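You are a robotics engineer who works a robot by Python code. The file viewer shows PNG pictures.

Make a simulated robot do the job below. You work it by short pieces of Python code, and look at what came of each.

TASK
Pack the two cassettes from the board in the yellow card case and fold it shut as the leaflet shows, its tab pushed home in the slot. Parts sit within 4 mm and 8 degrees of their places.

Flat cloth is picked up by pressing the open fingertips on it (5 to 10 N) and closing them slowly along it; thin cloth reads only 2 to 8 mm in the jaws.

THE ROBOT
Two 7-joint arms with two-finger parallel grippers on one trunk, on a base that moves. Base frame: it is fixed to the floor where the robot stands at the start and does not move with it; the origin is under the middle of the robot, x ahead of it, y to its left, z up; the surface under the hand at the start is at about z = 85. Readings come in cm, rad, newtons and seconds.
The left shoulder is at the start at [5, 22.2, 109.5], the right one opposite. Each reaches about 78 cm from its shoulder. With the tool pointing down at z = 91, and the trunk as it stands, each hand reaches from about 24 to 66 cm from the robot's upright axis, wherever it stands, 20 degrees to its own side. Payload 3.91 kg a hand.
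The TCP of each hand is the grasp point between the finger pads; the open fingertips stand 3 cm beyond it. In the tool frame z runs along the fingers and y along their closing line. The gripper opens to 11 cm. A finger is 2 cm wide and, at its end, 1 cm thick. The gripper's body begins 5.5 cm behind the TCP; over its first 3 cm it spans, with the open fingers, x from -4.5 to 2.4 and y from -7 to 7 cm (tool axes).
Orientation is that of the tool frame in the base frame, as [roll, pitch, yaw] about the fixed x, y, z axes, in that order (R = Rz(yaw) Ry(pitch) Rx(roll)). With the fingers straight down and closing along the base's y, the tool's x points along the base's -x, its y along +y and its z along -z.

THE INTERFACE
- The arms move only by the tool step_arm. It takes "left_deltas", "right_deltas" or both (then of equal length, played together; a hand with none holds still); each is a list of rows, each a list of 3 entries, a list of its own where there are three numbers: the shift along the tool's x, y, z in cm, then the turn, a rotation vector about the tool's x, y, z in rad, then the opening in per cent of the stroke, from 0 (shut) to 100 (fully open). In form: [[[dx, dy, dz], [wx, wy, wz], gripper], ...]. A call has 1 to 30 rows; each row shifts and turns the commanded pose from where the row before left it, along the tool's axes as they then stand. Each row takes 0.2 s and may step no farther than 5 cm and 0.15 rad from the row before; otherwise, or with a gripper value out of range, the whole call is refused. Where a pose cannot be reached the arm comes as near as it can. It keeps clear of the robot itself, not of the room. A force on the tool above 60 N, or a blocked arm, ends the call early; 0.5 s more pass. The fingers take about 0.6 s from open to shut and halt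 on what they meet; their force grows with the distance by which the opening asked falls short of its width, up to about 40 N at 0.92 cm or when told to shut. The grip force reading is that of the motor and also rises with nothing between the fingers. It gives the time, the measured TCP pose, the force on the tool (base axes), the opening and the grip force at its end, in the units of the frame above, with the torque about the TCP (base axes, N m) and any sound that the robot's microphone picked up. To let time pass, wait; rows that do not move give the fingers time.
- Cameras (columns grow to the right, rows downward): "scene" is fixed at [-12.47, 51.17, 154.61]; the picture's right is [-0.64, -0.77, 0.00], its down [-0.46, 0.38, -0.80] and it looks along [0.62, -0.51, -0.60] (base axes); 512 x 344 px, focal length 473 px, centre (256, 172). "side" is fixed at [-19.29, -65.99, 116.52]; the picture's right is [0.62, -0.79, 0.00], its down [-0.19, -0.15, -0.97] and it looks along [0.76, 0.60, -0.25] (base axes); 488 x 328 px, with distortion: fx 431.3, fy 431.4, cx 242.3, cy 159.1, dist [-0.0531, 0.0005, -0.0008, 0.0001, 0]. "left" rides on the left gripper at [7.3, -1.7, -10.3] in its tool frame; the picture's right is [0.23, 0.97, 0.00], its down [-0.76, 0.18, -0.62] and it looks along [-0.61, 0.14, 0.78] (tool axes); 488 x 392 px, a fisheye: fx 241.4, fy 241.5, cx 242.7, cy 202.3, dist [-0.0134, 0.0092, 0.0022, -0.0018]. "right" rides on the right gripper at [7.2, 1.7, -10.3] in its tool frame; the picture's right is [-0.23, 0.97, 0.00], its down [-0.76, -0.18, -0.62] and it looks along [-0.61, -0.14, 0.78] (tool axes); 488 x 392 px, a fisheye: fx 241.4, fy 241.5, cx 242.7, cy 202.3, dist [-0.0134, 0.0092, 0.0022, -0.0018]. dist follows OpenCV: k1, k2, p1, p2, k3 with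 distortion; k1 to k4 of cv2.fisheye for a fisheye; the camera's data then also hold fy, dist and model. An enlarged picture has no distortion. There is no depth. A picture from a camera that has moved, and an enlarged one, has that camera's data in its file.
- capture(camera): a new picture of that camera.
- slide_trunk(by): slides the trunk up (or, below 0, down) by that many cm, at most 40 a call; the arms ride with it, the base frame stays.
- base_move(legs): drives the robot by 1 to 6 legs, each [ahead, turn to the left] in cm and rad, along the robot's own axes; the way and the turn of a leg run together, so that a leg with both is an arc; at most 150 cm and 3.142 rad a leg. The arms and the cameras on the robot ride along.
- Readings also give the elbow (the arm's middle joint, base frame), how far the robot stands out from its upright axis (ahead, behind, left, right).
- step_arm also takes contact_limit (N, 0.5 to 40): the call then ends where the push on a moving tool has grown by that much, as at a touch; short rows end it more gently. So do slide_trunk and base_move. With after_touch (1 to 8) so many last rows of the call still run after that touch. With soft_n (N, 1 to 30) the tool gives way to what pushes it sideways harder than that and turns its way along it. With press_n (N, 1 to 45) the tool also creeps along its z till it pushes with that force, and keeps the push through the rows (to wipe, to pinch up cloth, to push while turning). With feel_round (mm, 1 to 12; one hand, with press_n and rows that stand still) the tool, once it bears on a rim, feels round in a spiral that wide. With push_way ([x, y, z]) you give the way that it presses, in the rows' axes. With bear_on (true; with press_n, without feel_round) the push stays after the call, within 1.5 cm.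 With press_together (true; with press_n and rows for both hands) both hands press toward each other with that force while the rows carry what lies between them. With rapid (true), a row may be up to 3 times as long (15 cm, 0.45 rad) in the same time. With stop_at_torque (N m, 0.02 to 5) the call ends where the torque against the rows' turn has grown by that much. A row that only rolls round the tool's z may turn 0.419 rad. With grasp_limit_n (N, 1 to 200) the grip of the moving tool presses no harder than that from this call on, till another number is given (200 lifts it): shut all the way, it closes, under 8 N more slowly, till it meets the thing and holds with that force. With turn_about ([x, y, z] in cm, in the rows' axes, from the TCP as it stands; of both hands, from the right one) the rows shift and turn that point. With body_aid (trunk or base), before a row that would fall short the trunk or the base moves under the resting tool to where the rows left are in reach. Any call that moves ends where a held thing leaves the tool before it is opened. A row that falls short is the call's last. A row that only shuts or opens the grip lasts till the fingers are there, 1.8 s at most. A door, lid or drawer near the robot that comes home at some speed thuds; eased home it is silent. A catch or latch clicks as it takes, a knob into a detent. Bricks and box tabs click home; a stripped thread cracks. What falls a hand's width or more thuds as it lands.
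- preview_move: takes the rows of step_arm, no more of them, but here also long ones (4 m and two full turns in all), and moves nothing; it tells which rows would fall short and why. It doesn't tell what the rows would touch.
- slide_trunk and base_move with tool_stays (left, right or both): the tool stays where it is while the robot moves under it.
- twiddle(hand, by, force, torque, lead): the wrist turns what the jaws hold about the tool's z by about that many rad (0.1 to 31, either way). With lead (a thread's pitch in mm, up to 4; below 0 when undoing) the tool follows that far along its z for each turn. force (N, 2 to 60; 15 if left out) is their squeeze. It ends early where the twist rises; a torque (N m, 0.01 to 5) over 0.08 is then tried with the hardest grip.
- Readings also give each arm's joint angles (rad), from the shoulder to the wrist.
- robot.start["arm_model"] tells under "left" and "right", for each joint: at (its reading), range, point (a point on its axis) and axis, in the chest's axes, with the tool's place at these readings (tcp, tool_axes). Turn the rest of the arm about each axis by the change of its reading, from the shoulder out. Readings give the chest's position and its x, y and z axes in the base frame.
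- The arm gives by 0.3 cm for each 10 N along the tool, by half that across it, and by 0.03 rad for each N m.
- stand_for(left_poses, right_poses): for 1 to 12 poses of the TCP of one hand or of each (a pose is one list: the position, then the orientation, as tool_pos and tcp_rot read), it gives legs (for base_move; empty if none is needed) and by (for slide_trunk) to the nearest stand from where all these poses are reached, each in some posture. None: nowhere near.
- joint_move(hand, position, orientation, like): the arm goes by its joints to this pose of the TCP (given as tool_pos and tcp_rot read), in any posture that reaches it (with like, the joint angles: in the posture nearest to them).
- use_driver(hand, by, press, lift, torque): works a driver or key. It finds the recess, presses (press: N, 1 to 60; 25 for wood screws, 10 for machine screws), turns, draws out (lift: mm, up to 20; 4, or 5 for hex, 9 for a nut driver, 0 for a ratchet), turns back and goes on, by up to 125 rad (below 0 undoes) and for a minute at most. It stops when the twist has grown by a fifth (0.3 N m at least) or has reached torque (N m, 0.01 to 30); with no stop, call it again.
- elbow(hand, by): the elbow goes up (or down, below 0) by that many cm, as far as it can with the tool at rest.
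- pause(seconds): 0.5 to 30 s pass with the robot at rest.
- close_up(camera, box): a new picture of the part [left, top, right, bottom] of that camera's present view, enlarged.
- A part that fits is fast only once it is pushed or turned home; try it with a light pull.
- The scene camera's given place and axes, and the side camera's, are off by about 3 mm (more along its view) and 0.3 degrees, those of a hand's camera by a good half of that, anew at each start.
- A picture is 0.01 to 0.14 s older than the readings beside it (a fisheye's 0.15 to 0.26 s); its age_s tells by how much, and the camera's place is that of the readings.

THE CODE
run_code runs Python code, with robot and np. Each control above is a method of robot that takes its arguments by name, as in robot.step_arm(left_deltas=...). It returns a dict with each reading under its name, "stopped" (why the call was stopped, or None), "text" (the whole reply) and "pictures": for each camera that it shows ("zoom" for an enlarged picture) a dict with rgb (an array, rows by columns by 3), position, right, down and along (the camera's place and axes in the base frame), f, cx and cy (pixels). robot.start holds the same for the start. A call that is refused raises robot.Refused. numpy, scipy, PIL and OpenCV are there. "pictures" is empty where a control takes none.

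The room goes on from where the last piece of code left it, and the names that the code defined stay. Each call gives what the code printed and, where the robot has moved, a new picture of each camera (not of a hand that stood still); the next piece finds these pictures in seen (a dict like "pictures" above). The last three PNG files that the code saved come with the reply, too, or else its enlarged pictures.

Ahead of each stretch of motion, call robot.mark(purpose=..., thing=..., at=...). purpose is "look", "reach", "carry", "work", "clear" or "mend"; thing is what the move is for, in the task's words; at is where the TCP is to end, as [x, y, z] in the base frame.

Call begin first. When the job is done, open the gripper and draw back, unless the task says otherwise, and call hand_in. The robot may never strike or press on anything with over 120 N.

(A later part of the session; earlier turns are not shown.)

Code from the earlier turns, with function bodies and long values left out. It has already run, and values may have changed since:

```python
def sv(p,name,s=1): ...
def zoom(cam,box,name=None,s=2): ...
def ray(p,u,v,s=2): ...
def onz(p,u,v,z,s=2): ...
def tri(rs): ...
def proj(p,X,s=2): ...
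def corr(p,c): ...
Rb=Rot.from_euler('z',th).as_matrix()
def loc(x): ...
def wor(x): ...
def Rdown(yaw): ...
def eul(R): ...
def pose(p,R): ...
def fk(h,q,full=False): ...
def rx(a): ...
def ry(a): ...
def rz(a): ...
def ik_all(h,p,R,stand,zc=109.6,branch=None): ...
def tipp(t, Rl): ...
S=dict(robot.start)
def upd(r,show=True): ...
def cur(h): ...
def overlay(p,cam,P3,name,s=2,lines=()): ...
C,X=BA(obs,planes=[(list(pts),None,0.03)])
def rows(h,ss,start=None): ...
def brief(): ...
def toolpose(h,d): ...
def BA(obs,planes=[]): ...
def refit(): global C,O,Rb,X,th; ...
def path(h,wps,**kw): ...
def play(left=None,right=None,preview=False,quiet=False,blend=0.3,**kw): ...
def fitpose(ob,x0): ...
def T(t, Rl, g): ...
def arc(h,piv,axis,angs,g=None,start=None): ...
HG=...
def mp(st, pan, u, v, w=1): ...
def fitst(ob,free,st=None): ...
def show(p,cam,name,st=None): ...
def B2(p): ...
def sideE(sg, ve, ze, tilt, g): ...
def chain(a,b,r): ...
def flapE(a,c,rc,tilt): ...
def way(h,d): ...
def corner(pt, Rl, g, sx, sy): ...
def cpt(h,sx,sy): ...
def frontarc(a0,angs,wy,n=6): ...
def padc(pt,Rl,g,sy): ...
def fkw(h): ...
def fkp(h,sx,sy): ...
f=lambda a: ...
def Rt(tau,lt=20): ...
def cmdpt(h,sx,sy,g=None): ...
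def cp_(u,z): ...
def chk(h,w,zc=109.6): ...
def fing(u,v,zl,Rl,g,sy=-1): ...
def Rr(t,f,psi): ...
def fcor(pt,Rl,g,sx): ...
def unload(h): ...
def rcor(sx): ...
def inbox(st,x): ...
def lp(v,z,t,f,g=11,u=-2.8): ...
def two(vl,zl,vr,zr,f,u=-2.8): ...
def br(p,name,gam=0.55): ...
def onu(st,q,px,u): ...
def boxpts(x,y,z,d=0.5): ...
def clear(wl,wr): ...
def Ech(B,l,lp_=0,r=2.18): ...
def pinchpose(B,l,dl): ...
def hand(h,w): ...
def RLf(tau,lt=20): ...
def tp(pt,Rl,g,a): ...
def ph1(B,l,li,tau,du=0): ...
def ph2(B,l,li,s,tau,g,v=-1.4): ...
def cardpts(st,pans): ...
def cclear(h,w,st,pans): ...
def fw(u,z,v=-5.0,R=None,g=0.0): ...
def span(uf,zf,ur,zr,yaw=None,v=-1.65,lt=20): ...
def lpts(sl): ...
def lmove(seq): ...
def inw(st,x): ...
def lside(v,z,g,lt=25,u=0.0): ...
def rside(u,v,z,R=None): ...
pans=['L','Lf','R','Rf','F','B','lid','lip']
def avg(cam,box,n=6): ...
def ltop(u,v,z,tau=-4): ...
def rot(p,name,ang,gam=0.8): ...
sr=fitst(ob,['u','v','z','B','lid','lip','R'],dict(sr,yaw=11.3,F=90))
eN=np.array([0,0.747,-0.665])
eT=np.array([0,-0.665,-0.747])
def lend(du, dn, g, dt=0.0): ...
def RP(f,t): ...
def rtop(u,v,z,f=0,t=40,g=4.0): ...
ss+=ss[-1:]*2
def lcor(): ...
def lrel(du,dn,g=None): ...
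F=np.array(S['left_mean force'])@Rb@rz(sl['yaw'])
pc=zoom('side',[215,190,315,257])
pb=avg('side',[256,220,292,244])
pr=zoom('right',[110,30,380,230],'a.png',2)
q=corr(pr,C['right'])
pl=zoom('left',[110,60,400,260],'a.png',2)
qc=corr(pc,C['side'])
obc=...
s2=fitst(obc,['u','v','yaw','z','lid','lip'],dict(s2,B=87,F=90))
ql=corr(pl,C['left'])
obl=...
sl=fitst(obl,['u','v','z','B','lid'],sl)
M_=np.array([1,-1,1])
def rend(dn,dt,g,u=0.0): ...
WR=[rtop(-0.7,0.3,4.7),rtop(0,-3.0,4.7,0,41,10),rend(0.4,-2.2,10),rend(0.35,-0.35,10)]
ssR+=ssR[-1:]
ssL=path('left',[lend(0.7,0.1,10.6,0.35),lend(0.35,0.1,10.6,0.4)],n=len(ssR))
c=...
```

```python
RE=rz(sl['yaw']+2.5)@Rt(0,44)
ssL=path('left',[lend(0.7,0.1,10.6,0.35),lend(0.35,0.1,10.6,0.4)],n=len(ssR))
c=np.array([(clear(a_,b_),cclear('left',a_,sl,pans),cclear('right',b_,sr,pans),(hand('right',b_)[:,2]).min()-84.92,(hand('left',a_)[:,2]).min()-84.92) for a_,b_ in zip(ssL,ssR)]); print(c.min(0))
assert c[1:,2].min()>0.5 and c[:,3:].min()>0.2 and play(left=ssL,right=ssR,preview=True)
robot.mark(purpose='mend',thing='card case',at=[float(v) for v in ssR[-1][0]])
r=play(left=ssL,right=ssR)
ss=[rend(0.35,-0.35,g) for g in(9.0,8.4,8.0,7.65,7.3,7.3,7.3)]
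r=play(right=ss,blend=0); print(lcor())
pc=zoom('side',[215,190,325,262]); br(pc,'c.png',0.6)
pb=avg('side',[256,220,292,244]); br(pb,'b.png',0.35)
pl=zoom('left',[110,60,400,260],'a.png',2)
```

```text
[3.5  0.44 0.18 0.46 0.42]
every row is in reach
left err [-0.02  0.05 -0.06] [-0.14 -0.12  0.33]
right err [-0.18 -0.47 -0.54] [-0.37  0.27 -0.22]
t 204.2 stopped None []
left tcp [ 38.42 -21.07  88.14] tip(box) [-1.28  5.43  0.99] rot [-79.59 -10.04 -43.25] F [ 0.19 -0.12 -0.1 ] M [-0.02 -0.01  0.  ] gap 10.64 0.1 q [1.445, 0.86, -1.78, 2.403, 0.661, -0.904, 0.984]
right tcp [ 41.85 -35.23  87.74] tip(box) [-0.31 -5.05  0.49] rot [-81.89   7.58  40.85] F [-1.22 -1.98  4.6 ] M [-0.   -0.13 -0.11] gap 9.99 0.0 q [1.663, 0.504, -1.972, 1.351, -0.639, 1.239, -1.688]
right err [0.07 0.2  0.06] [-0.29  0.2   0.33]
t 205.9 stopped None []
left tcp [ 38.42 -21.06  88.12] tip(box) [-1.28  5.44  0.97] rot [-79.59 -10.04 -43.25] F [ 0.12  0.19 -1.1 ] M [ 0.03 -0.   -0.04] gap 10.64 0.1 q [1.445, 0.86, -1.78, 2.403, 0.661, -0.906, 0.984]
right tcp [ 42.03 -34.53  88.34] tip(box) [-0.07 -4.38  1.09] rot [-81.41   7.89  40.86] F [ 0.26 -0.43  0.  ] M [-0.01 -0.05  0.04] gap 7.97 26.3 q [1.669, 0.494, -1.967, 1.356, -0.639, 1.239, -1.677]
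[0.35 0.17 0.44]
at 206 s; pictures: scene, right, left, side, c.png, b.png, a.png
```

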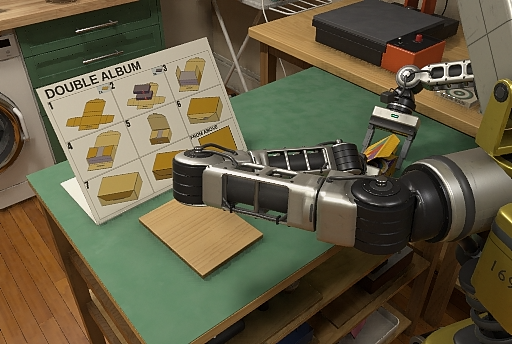

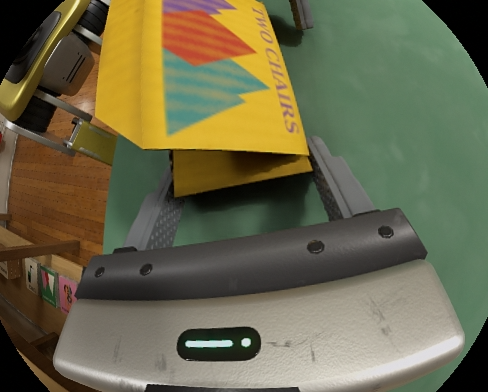

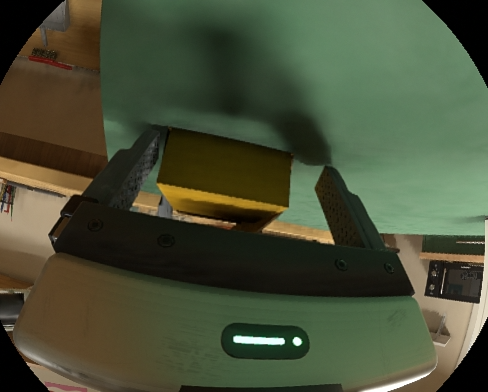

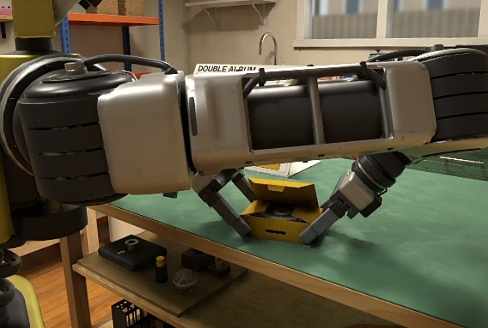

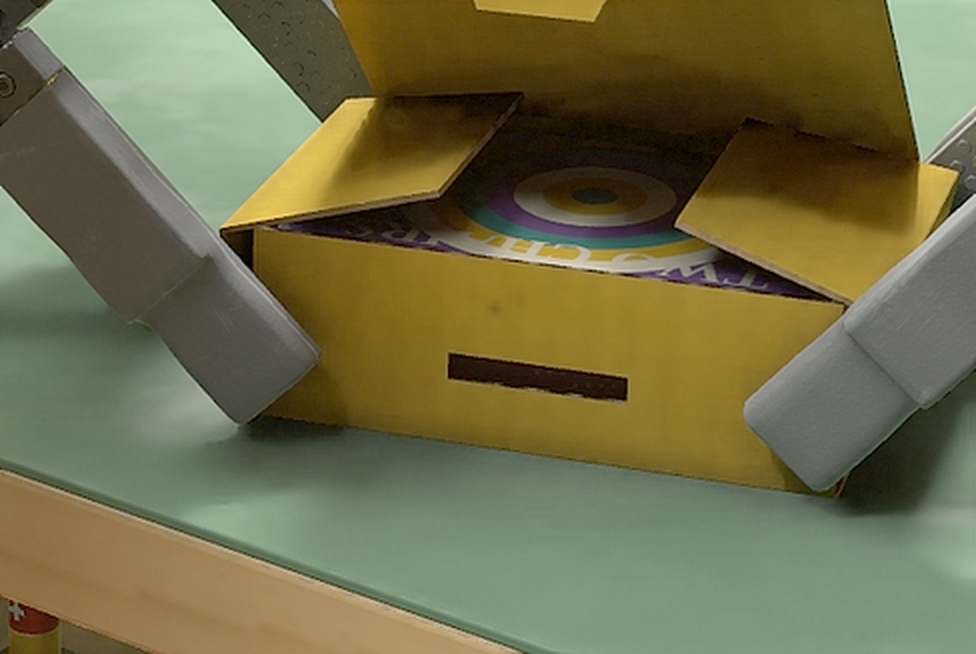

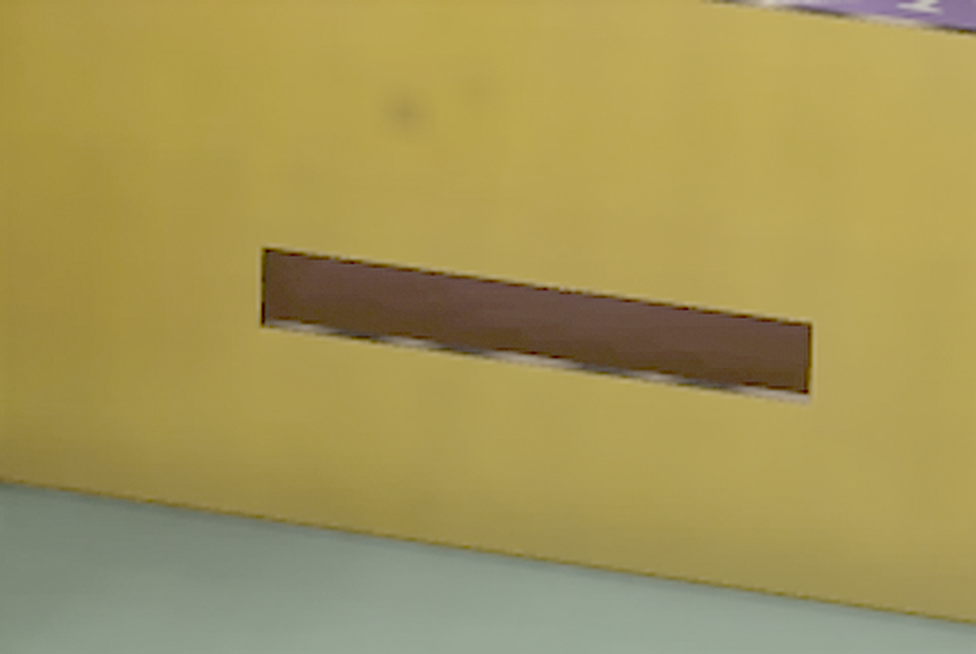

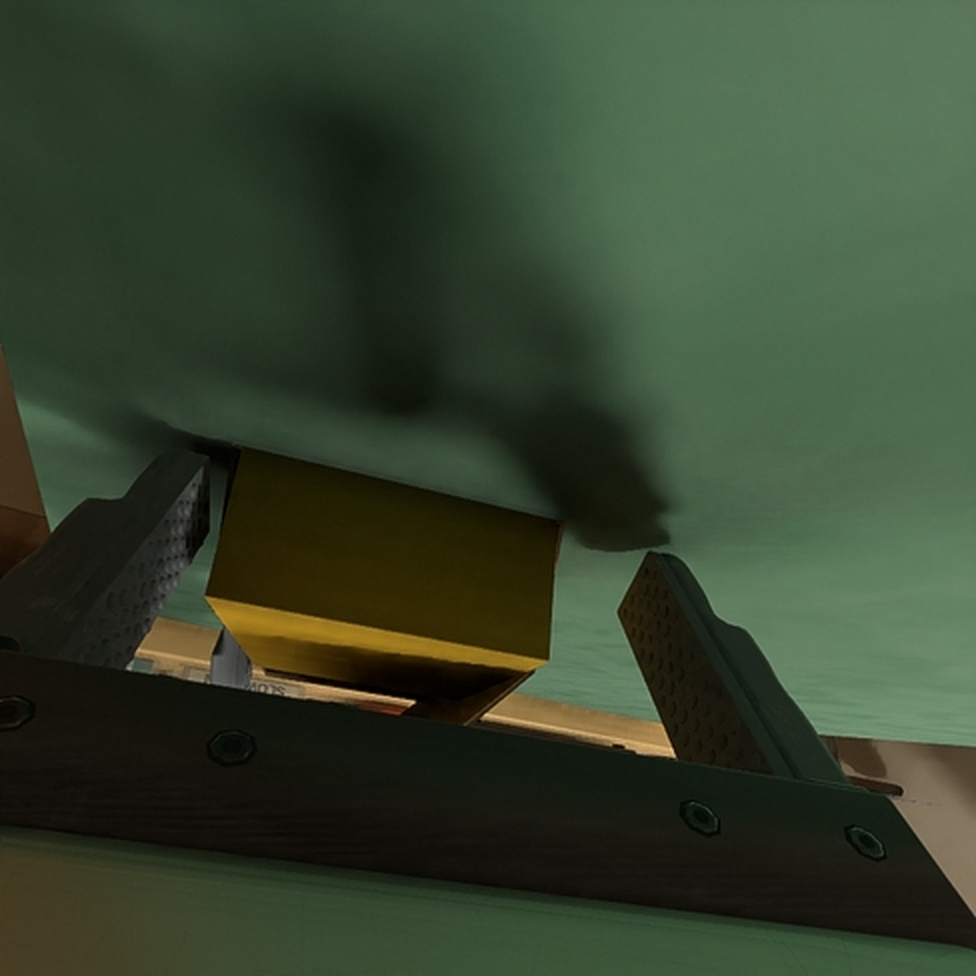

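```python
pc=avg('side',[230,170,340,250],3); br(pc,'c.png',0.7)
pr=zoom('right',[70,0,340,220],'b.png',2)
ps=zoom('scene',[345,115,425,185],'a.png',2)
```

```text
at 206 s; pictures: c.png, b.png, a.png
```

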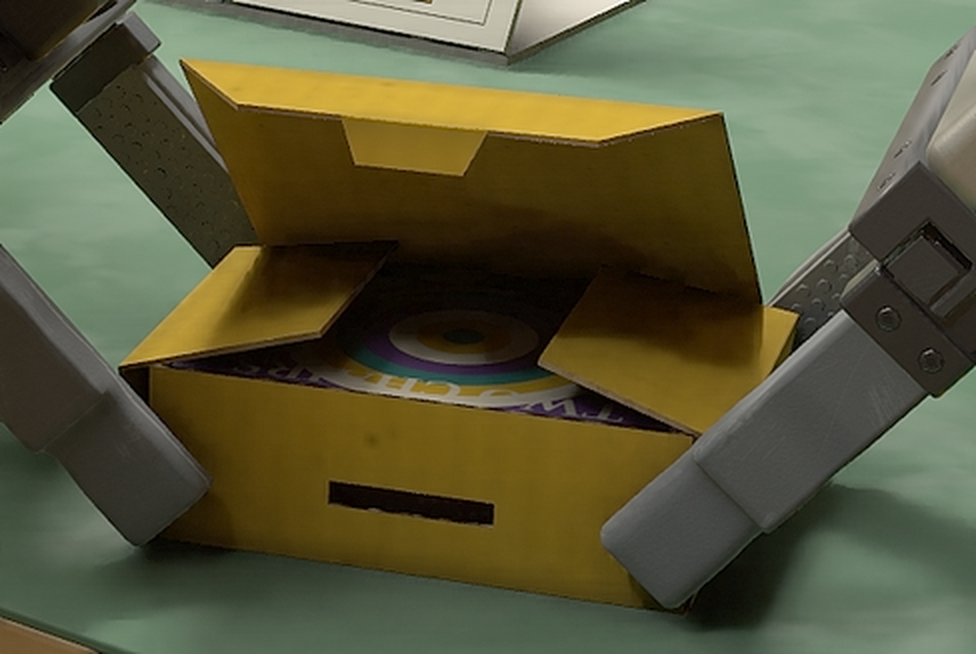

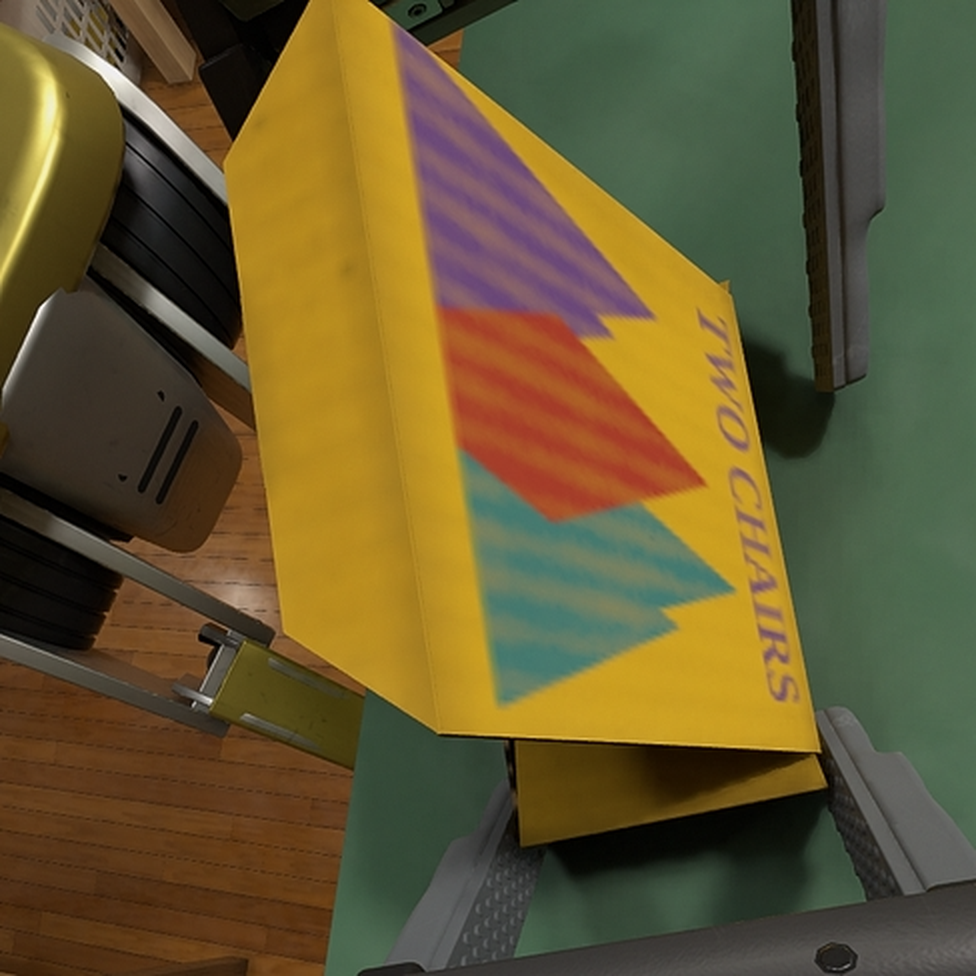

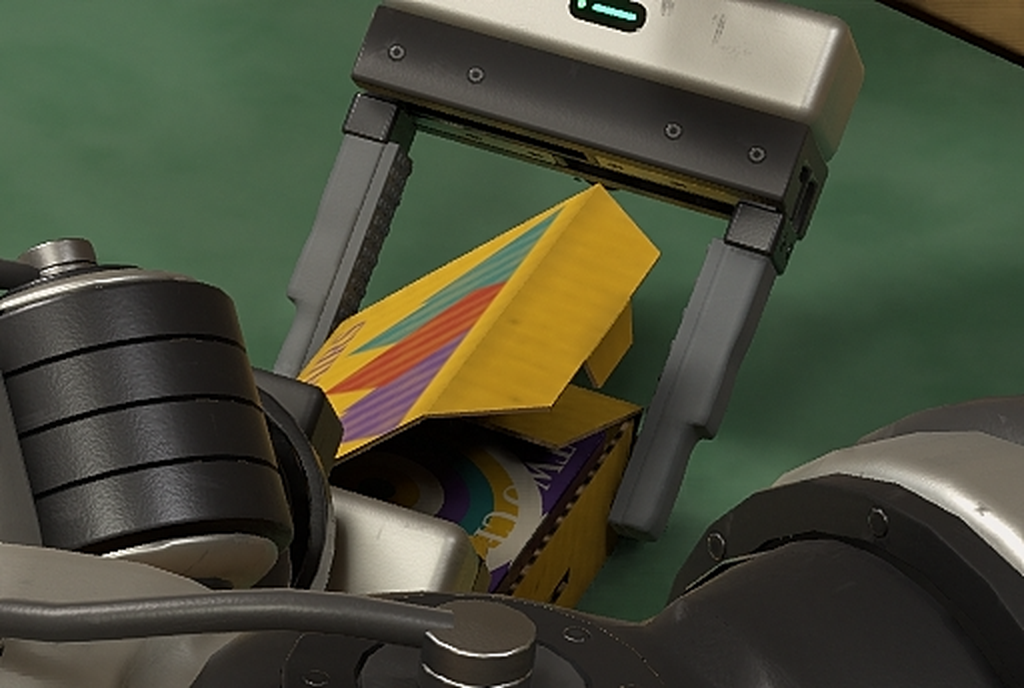

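```python
qc=corr(pc,C['side']); q=corr(pr,C['right']); qs=corr(ps,C['scene'])
obc=[(qc,('F',-7.69,5.69,-1),(150,364)),(qc,('F',-5.24,1.74,-1),(329,504)),(qc,('F',-5.24,-1.74,-1),(494,527)),(qc,('lip',16.02,5.69,-1),(180,59)),(qc,('lip',16.02,-5.69,-1),(722,112)),(qc,('lip',18.2,3.73,-1),(238,104)),(qc,('lip',18.2,-3.73,-1),(598,141)),(qc,('lid',7.9,-5.69,0),(761,303)),(qc,('L',-3.8,9.4,0),(120,366)),(qc,('R',3.8,-9.4,0),(797,312)),(qc,('tab',19.1,1.07,-1),(357,165)),(qc,('tab',19.1,-1.07,-1),(461,176))]
ob=[(q,('lid',7.9,-5.69,-1),(821,751)),(q,('lid',7.9,5.69,-1),(732,296)),(q,('lid',16.02,-5.69,-1),(440,734)),(q,('lip',18.2,-3.73,-1),(284,632)),(q,('lip',18.2,3.73,-1),(223,162)),(q,('R',-3.8,-9.4,0),(521,846)),(q,('R',3.8,-9.4,0),(827,787))]
obs=[(qs,('lip',16.02,-5.69,-1),(598,183)),(qs,('lip',18.2,-3.73,-1),(659,251)),(qs,('lip',18.2,3.73,-1),(553,405)),(qs,('lip',16.02,5.69,-1),(425,415)),(qs,('tab',19.1,-1.07,-1),(633,343)),(qs,('tab',19.1,1.07,-1),(601,387)),(qs,('tab',18.2,1.5,-1),(586,360)),(qs,('tab',18.2,-1.5,-1),(630,298))]
s0_=dict(sr,B=91,F=91,lid=52,lip=42,tab=85,L=78,R=78,Lf=85,Rf=85)
sr=fitst(ob,['u','v','yaw','z','lid','lip','R'],s0_)
s2=fitst(obc,['u','v','yaw','z','lid','lip','L','R','tab'],sr)
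s3=fitst(obs,['u','v','yaw','lip','tab'],sr)
ps2=avg('scene',[384,132,404,158]); br(ps2,'a.png',0.7)
```

```text
{'u': -1.22, 'v': 0.37, 'yaw': 11.94, 'z': 0.01, 'lid': 42.63, 'lip': 49.0, 'R': 79.81} res [ 3.  1.  0. -2.  2. -2. -2.  1.  1.  1. -1.  1. -4. -0.]
{'u': -1.15, 'v': 0.34, 'yaw': 11.34, 'z': -0.12, 'lid': 43.23, 'lip': 49.33, 'L': 79.95, 'R': 79.92, 'tab': 67.22} res [-1.  2.  0. -2. -1. -2.  1. -0. -1.  0. -2. -0.  1.  0.  3. -7.  0.  3. -2.  6. -0.  0. -0.  0.]
{'u': -1.42, 'v': 0.52, 'yaw': 12.02, 'lip': 49.13, 'tab': 64.77} res [-0.  0.  0.  0. -2.  1.  1.  0. -1. -1.  0. -1.  1.  1.  0.  0.]
at 206 s; pictures: a.png
```

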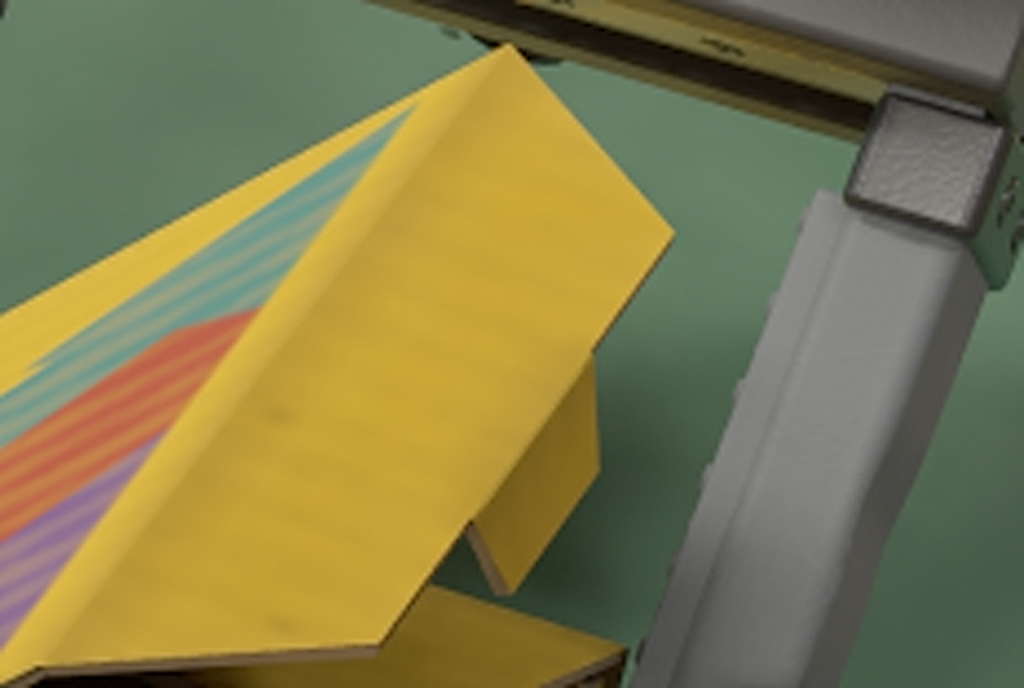

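```python
sl.update({k:sr[k] for k in('B','F','lid','lip','R')},L=80,Lf=78,Rf=78,tab=65,yaw=11.7,u=-1.24,v=0.48,z=0.03); sr.update(L=80,Lf=78,Rf=78,tab=65)
z0=dict(sl,u=0,v=0,yaw=0,z=0); Cc=mp(z0,'lid',16.02,0,0); an=np.radians(sl['B']+sl['lid']); el=np.array([np.cos(an),0,np.sin(an)]); en=np.array([np.sin(an),0,-np.cos(an)]); tauP=90-np.degrees(an)
print(Cc,tauP,[((mp(z0,'tab',x,0,0)-Cc)@el,(mp(z0,'tab',x,0,0)-Cc)@en) for x in(18.2,19.1)])
def RLc(tau,lt): return rz(sl['yaw'])@Rt(tau,lt)
def lpin(n,g,v=-0.6,l=-0.7,lt=20,tau=None): return tp(inw(sl,Cc+el*l+en*n+[0,v,0]),RLc(tauP if tau is None else tau,lt),g,[0,0,3])
W=[tp(inw(sl,[0.7,8.9,4.4]),RLc(-4,40),10.6,[0,0,3]),lpin(-1.25,4.2,7.6,-0.5,25,-38),lpin(-1.25,4.2)]
ss=path('left',W,n=15,vmax=2.0,rnd=0.4); ss=[(p,R,10.6 if i<5 else 4.2) for i,(p,R,g) in enumerate(ss)]
wr=(*cur('right'),8.0)
c=np.array([(clear(w,wr),cclear('left',w,sl,pans+['tab']),cclear('left',(*w[:2],10.6 if i<8 else 4.2),sl,pans+['tab']),chk('left',w)[0]) for i,w in enumerate(ss)]); print(c.T)
assert c[:,1:3].min()>0.35 and c[:,0].min()>2 and play(left=ss,preview=True)
robot.mark(purpose='mend',thing='tab of the card case',at=[float(v) for v in ss[-1][0]])
r=play(left=ss+ss[-1:])
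pl=zoom('left',[150,70,350,240],'a.png',2)
pc=zoom('side',[230,160,340,240]); br(pc,'c.png',0.7)
pr=zoom('right',[70,0,340,220],'b.png',2)
```

```text
[-1.77  0.    9.87] -43.63427226199141 [(np.float64(1.4302231588464707), np.float64(-1.6452543012857415)), (np.float64(1.0641674140501178), np.float64(-2.4674484338977356))]
[[ 8.8  10.3  11.9  12.6  12.3  12.3  12.2  12.1  12.1  10.9   9.4   7.9   6.6   5.6   5.2 ]
 [ 0.51  0.68  1.4   2.23  2.36  1.88  1.68  1.5   1.31  0.86  0.83  0.84  0.85  0.85  0.85]
 [ 0.51  0.68  1.4   2.23  2.36  2.6   2.85  3.12  1.31  0.86  0.83  0.84  0.85  0.85  0.85]
 [23.7  22.4  21.2  20.2  19.8  19.8  20.3  21.2  22.4  24.3  26.4  28.5  30.6  32.1  32.8 ]]
left hand would fall short: row 3, 4, 5, 6, 7, 8 (row 3: joint 4 at its end (1 is at the shoulder); short by 0.3 cm and 0.0 rad; another posture of the arm reaches the last pose; with body_aid the robot looks for a place from which the rows are in reach)
Traceback (most recent call last):
  File "code144", line 10, in <module>
    assert c[:,1:3].min()>0.35 and c[:,0].min()>2 and play(left=ss,preview=True)
           ^^^^^^^^^^^^^^^^^^^^^^^^^^^^^^^^^^^^^^^^^^^^^^^^^^^^^^^^^^^^^^^^^^^^^
AssertionError
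at 206 s; pictures: scene, side
```

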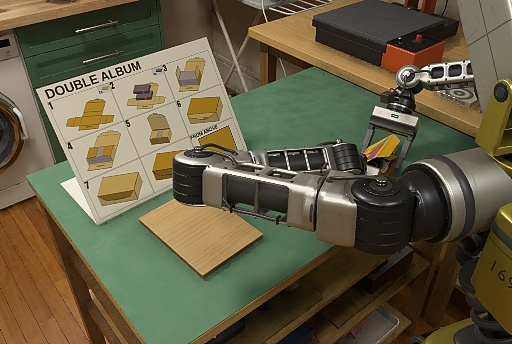

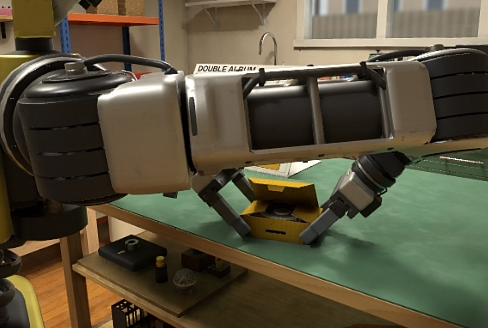

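```python
W=[tp(inw(sl,[0.2,5.0,4.5]),RLc(-3,35),10.6,[0,0,3]),tp(inw(sl,[-0.9,2.8,7.6]),RLc(-18,25),10.6,[0,0,3]),lpin(-1.25,4.2)]
ss=path('left',W,n=12,vmax=2.0,rnd=0.4); gs=[10.6]*6+[9,7.5,6,4.8,4.2,4.2]; ss=[(p,R,g) for (p,R,_),g in zip(ss,gs)]
c=np.array([(clear(w,wr),cclear('left',(*w[:2],gs[min(11,i+1)]),sl,pans+['tab']),cclear('left',(*w[:2],gs[max(0,i-2)]),sl,pans+['tab']),chk('left',w)[0]) for i,w in enumerate(ss)]); print(c.T)
assert c[:,1:3].min()>0.35 and c[:,0].min()>2 and play(left=ss,preview=True)
robot.mark(purpose='mend',thing='tab of the card case',at=[float(v) for v in ss[-1][0]])
r=play(left=ss+ss[-1:])
pl=zoom('left',[150,70,350,240],'a.png',2)
pc=zoom('side',[230,160,340,240]); br(pc,'c.png',0.7)
pr=zoom('right',[70,0,340,220],'b.png',2)
```

```text
[[ 8.2   8.4   8.8   8.5   8.1   7.8   7.2   6.6   6.1   5.7   5.4   5.2 ]
 [ 0.62  0.92  1.23  1.52  1.96  2.    1.63  0.94  0.62  0.63  0.82  0.85]
 [ 0.62  0.92  1.23  1.52  1.96  2.46  2.55  2.42  2.04  1.97  1.72  1.15]
 [24.3  24.4  24.9  25.4  26.3  27.5  28.4  29.3  30.3  31.5  32.4  32.8 ]]
every row is in reach
left err [ 0.04 -0.01 -0.  ] [ 0.24  0.02 -0.03]
t 208.9 stopped None []
left tcp [ 35.7  -28.81  95.57] tip(box) [-3.23 -0.56  8.53] rot [-93.31 -44.77 -16.44] F [ 0.21  0.08 -0.5 ] M [ 0.02  0.02 -0.04] gap 4.27 0.1 q [1.936, -0.047, -1.827, 2.08, 1.15, -1.716, 1.086]
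right tcp [ 42.03 -34.54  88.34] tip(box) [-0.07 -4.39  1.09] rot [-81.36   7.85  40.75] F [ 0.2  -0.93  0.5 ] M [ 0.04 -0.    0.02] gap 7.97 26.4 q [1.67, 0.494, -1.965, 1.358, -0.639, 1.241, -1.677]
at 209 s; pictures: scene, left, side, a.png, c.png, b.png
```

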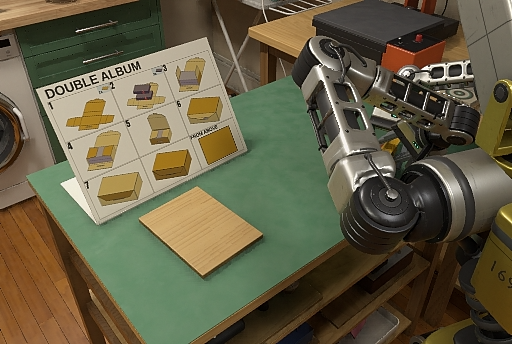

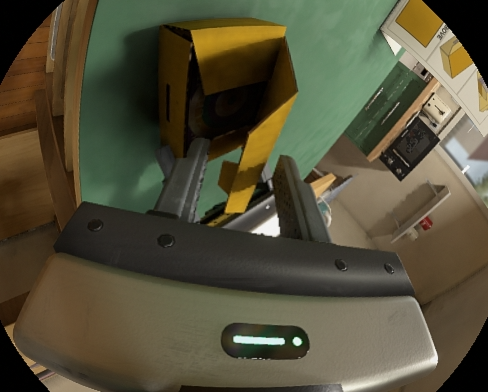

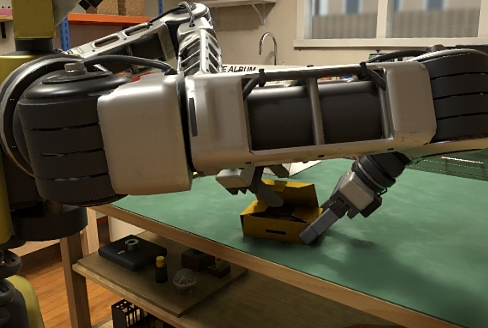

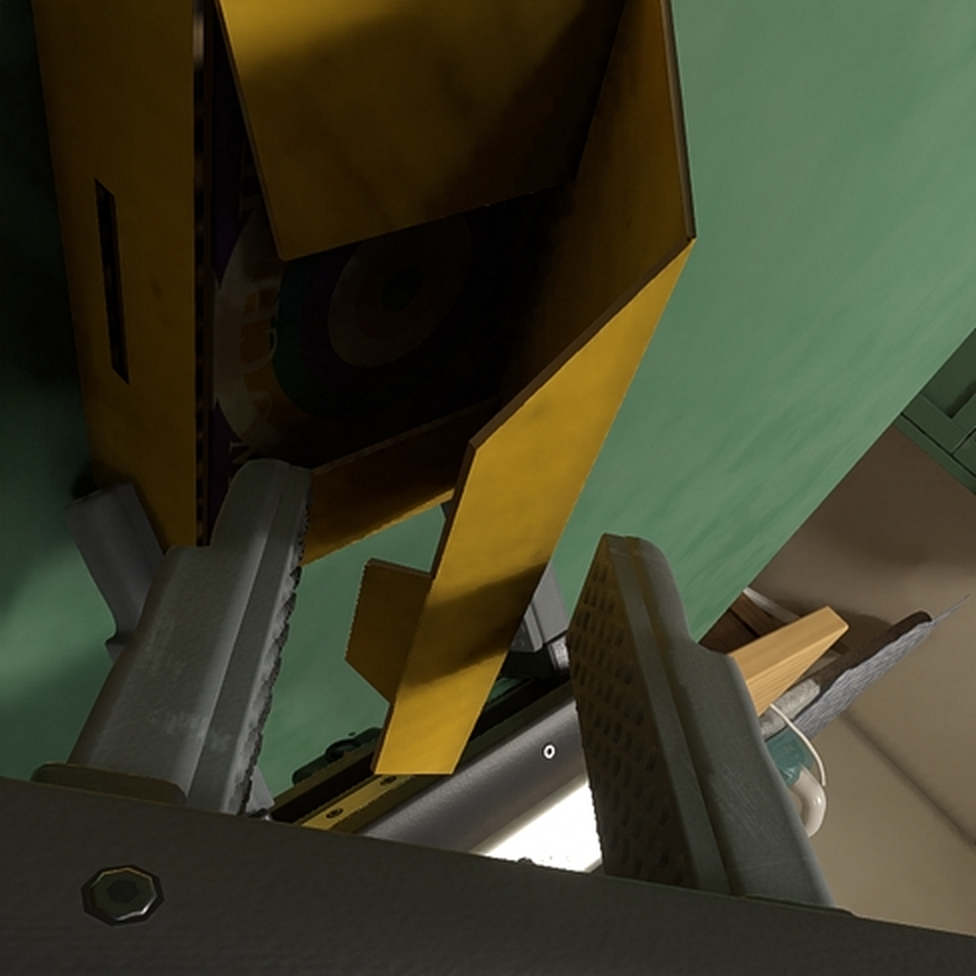

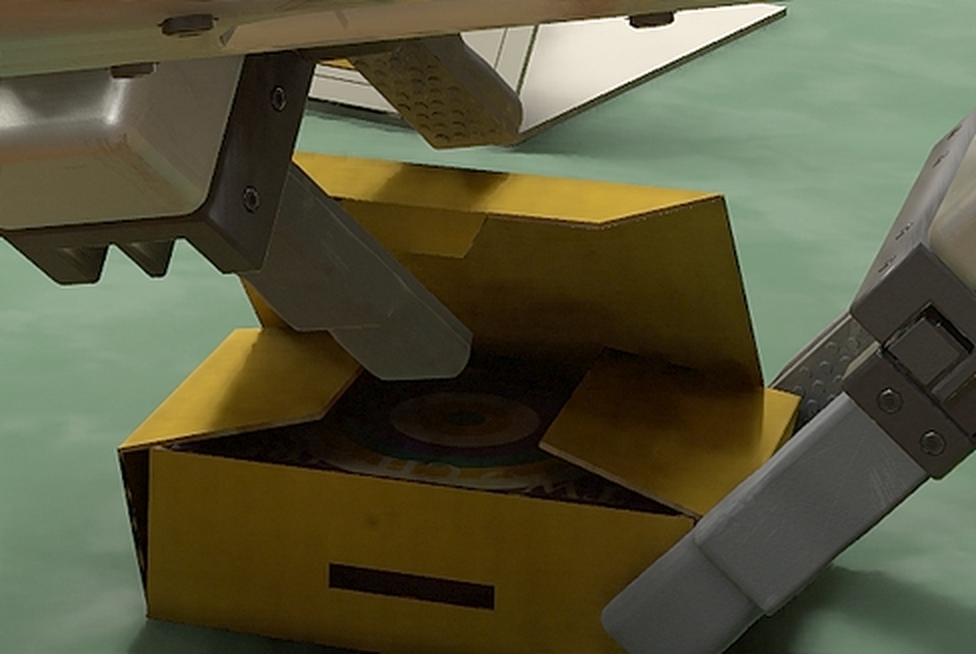

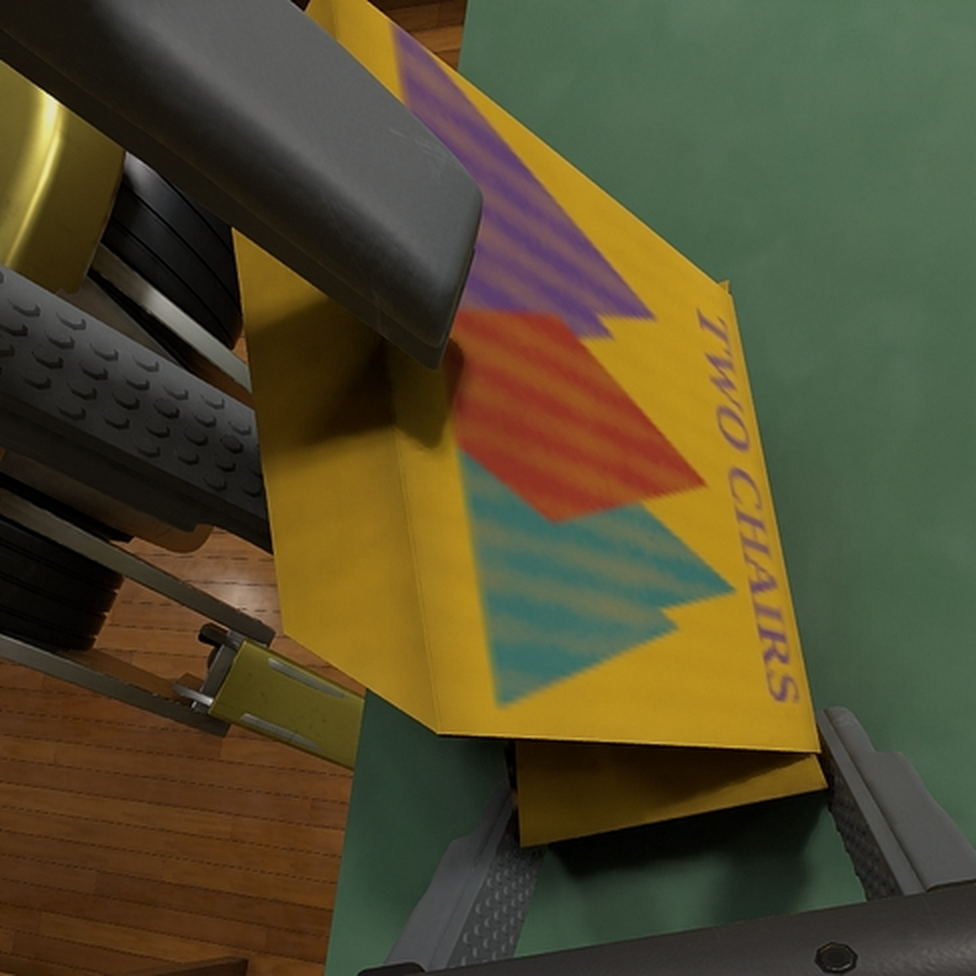

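```python
p1=zoom('left',[150,70,350,240],'a.png',2)
p2=zoom('scene',[345,115,425,185],'b.png',2)
p3=zoom('side',[220,170,330,260],'c.png',2)
print(Cc,el,en,tauP)
print(HG)
```

```text
[-1.77  0.    9.87] [-0.69  0.    0.72] [0.72 0.   0.69] -43.63427226199141
{'L': (None, [0, 5.75], [1, 0]), 'Lf': ('L', [0, 9.4], [1, 0]), 'R': (None, [0, -5.75], [-1, 0]), 'Rf': ('R', [0, -9.4], [-1, 0]), 'F': (None, [-3.9, 0], [0, 1]), 'B': (None, [3.9, 0], [0, -1]), 'lid': ('B', [7.9, 0], [0, -1]), 'lip': ('lid', [16.02, 0], [0, -1]), 'tab': ('lip', [18.2, 0], [0, -1])}
at 209 s; pictures: a.png, b.png, c.png
```

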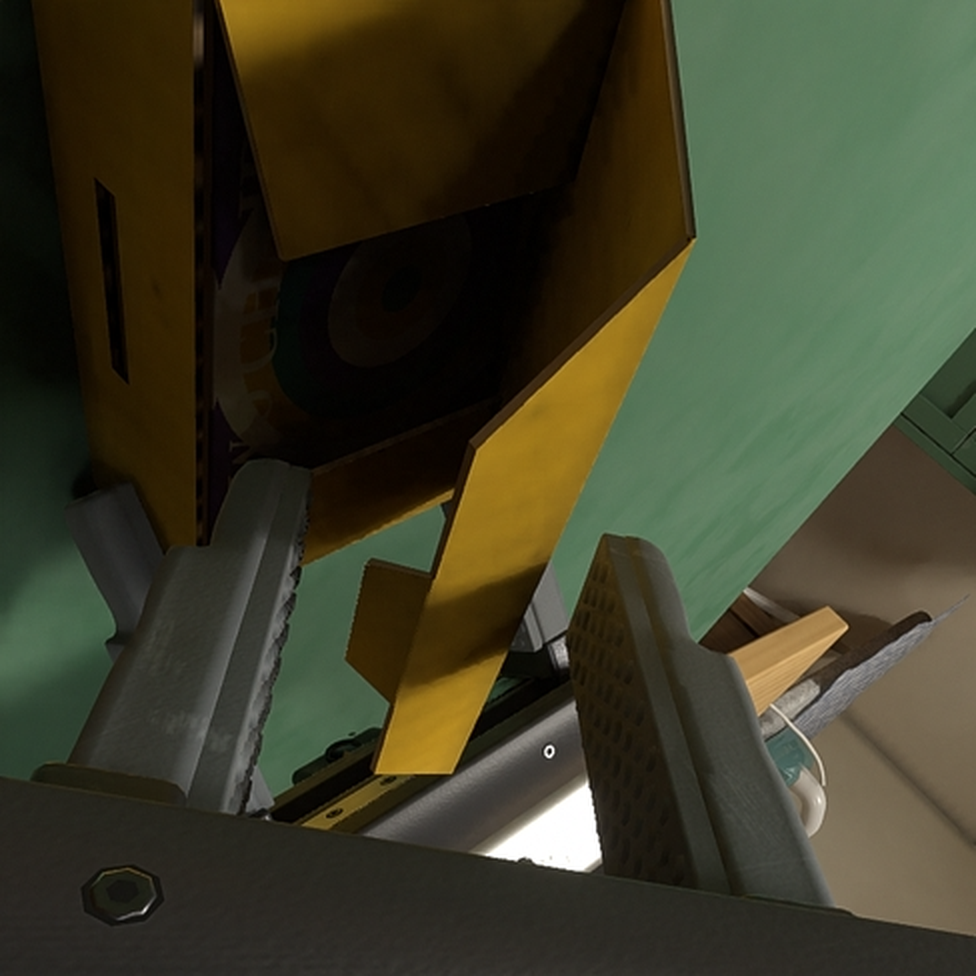

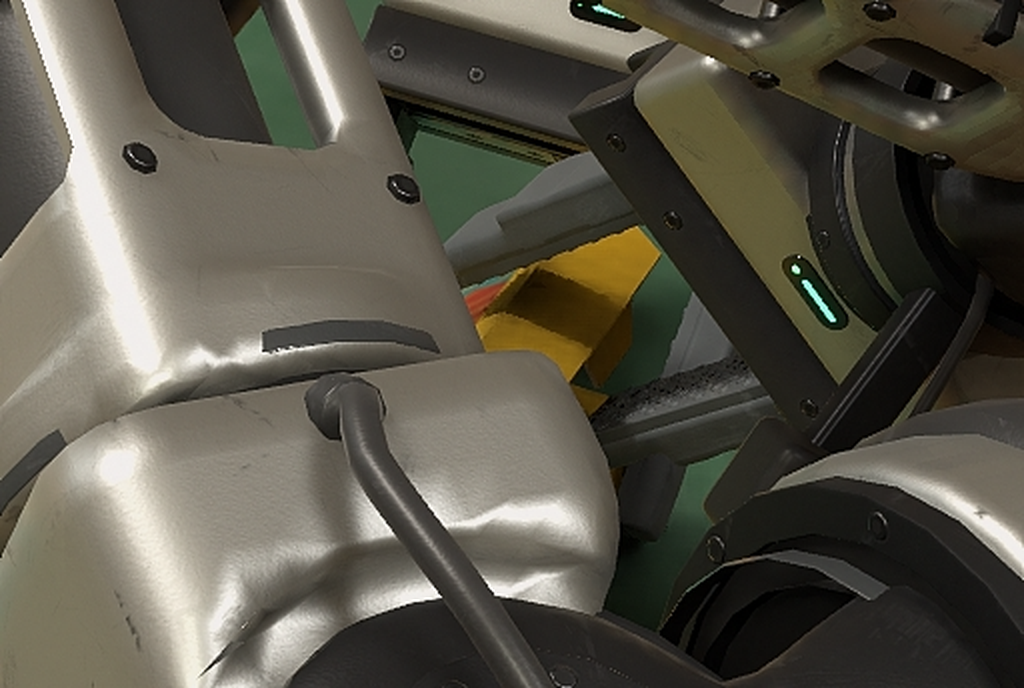

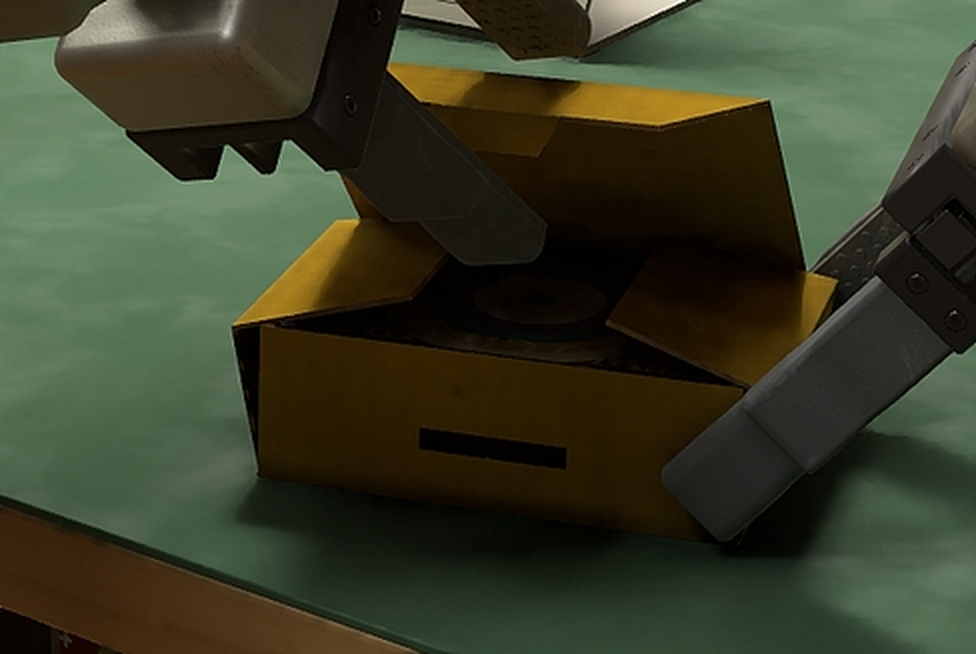

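```python
w=lpin(0.05-0.15/2,0.15)
robot.mark(purpose='work',thing='tab of the card case',at=[float(x) for x in w[0]])
gs=[4.2,3.6,3.0,2.6,2.2,1.85,1.5,1.5]
ns=[-1.25,-1.25,-1.25,-1.05,-0.875,-0.7,-0.7,-0.7]
ss=[lpin(n,g) for n,g in zip(ns,gs)]
r=play(left=ss,blend=0)
p1=zoom('left',[150,70,350,240],'a.png',2)
p3=zoom('side',[220,170,330,260],'c.png',2)
```

```text
left err [ 0.12  0.03 -0.03] [-0.06  0.11  0.06]
t 211.0 stopped None []
left tcp [ 36.16 -28.64  95.92] tip(box) [-2.76 -0.44  8.88] rot [-93.15 -44.68 -16.61] F [ 0.44  0.35 -0.8 ] M [-0.02 -0.03  0.  ] gap 1.5 0.5 q [1.941, -0.028, -1.822, 2.084, 1.15, -1.709, 1.07]
right tcp [ 42.03 -34.53  88.35] tip(box) [-0.07 -4.38  1.1 ] rot [-81.36   7.85  40.75] F [-0.32 -0.17  0.8 ] M [-0.01 -0.02  0.01] gap 7.97 26.1 q [1.67, 0.494, -1.965, 1.358, -0.639, 1.241, -1.677]
at 211 s; pictures: scene, left, side, a.png, c.png
```

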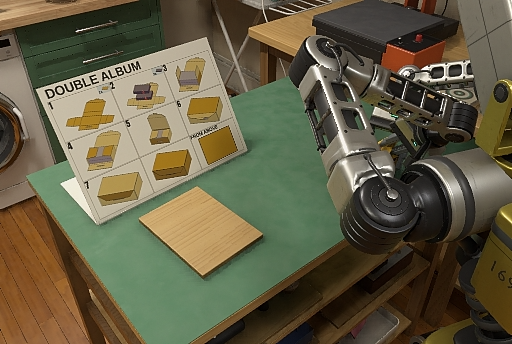

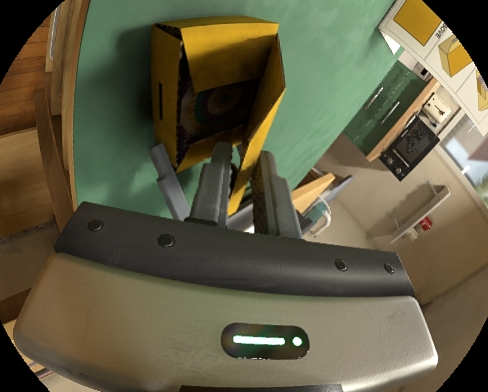

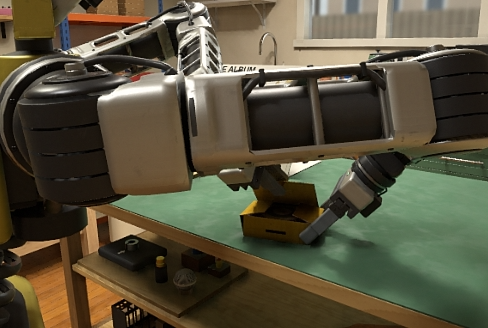

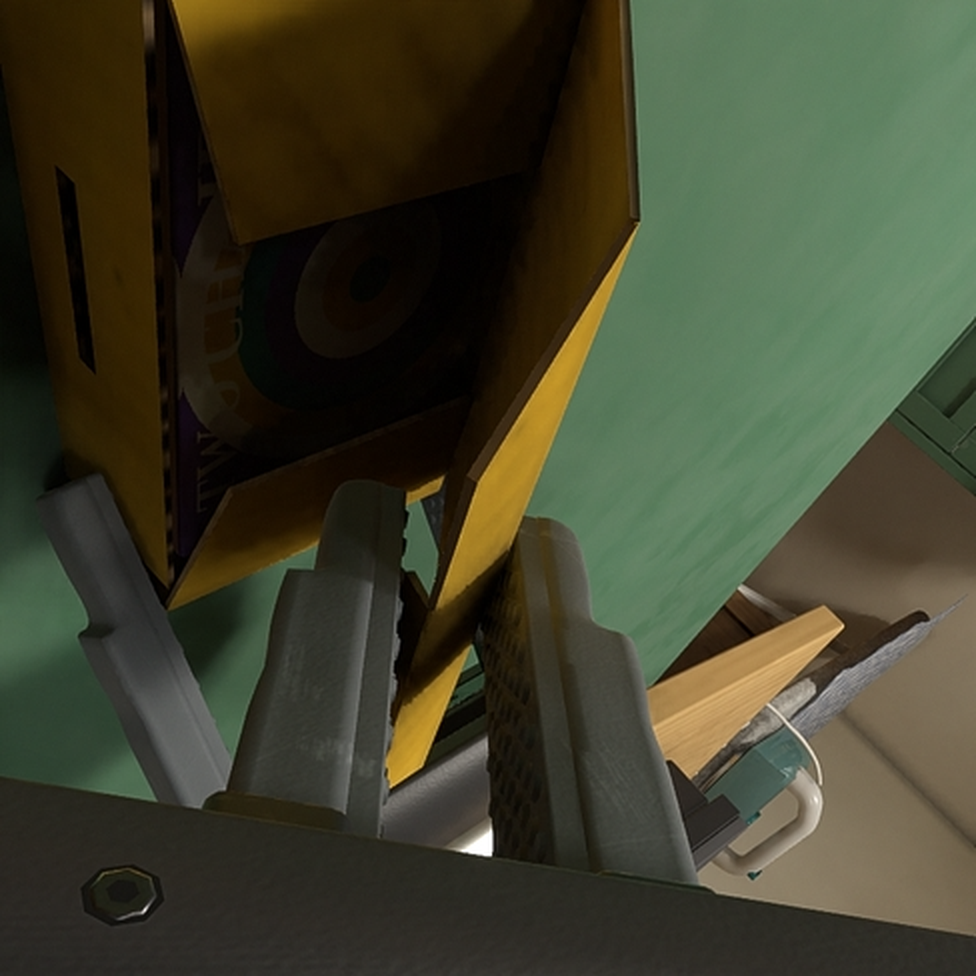

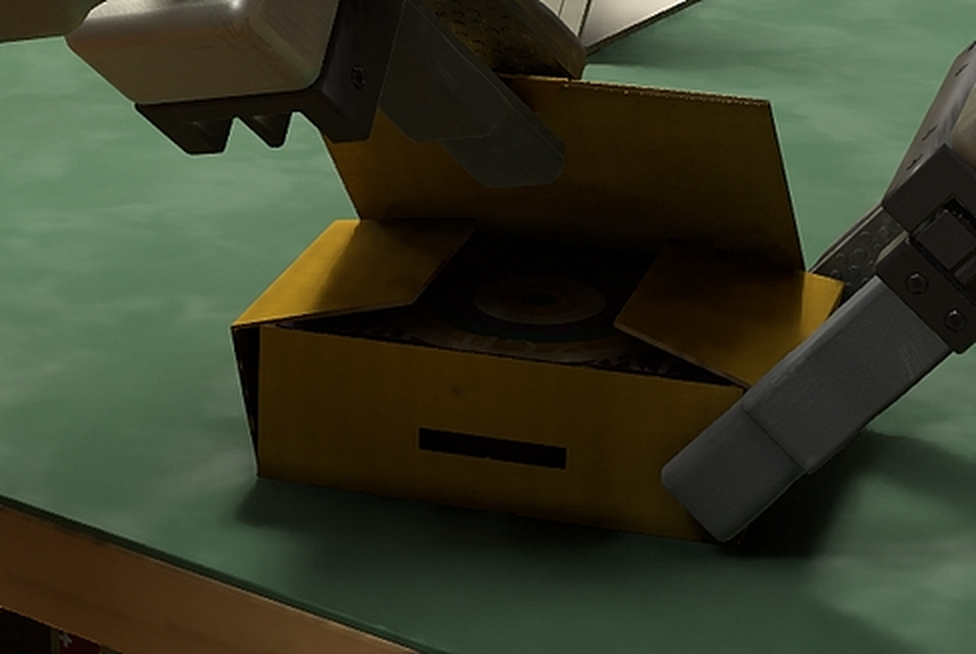

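```python
p1=avg('left',[210,140,280,210],4); br(p1,'a.png',0.5)
```

```text
at 211 s; pictures: a.png
```

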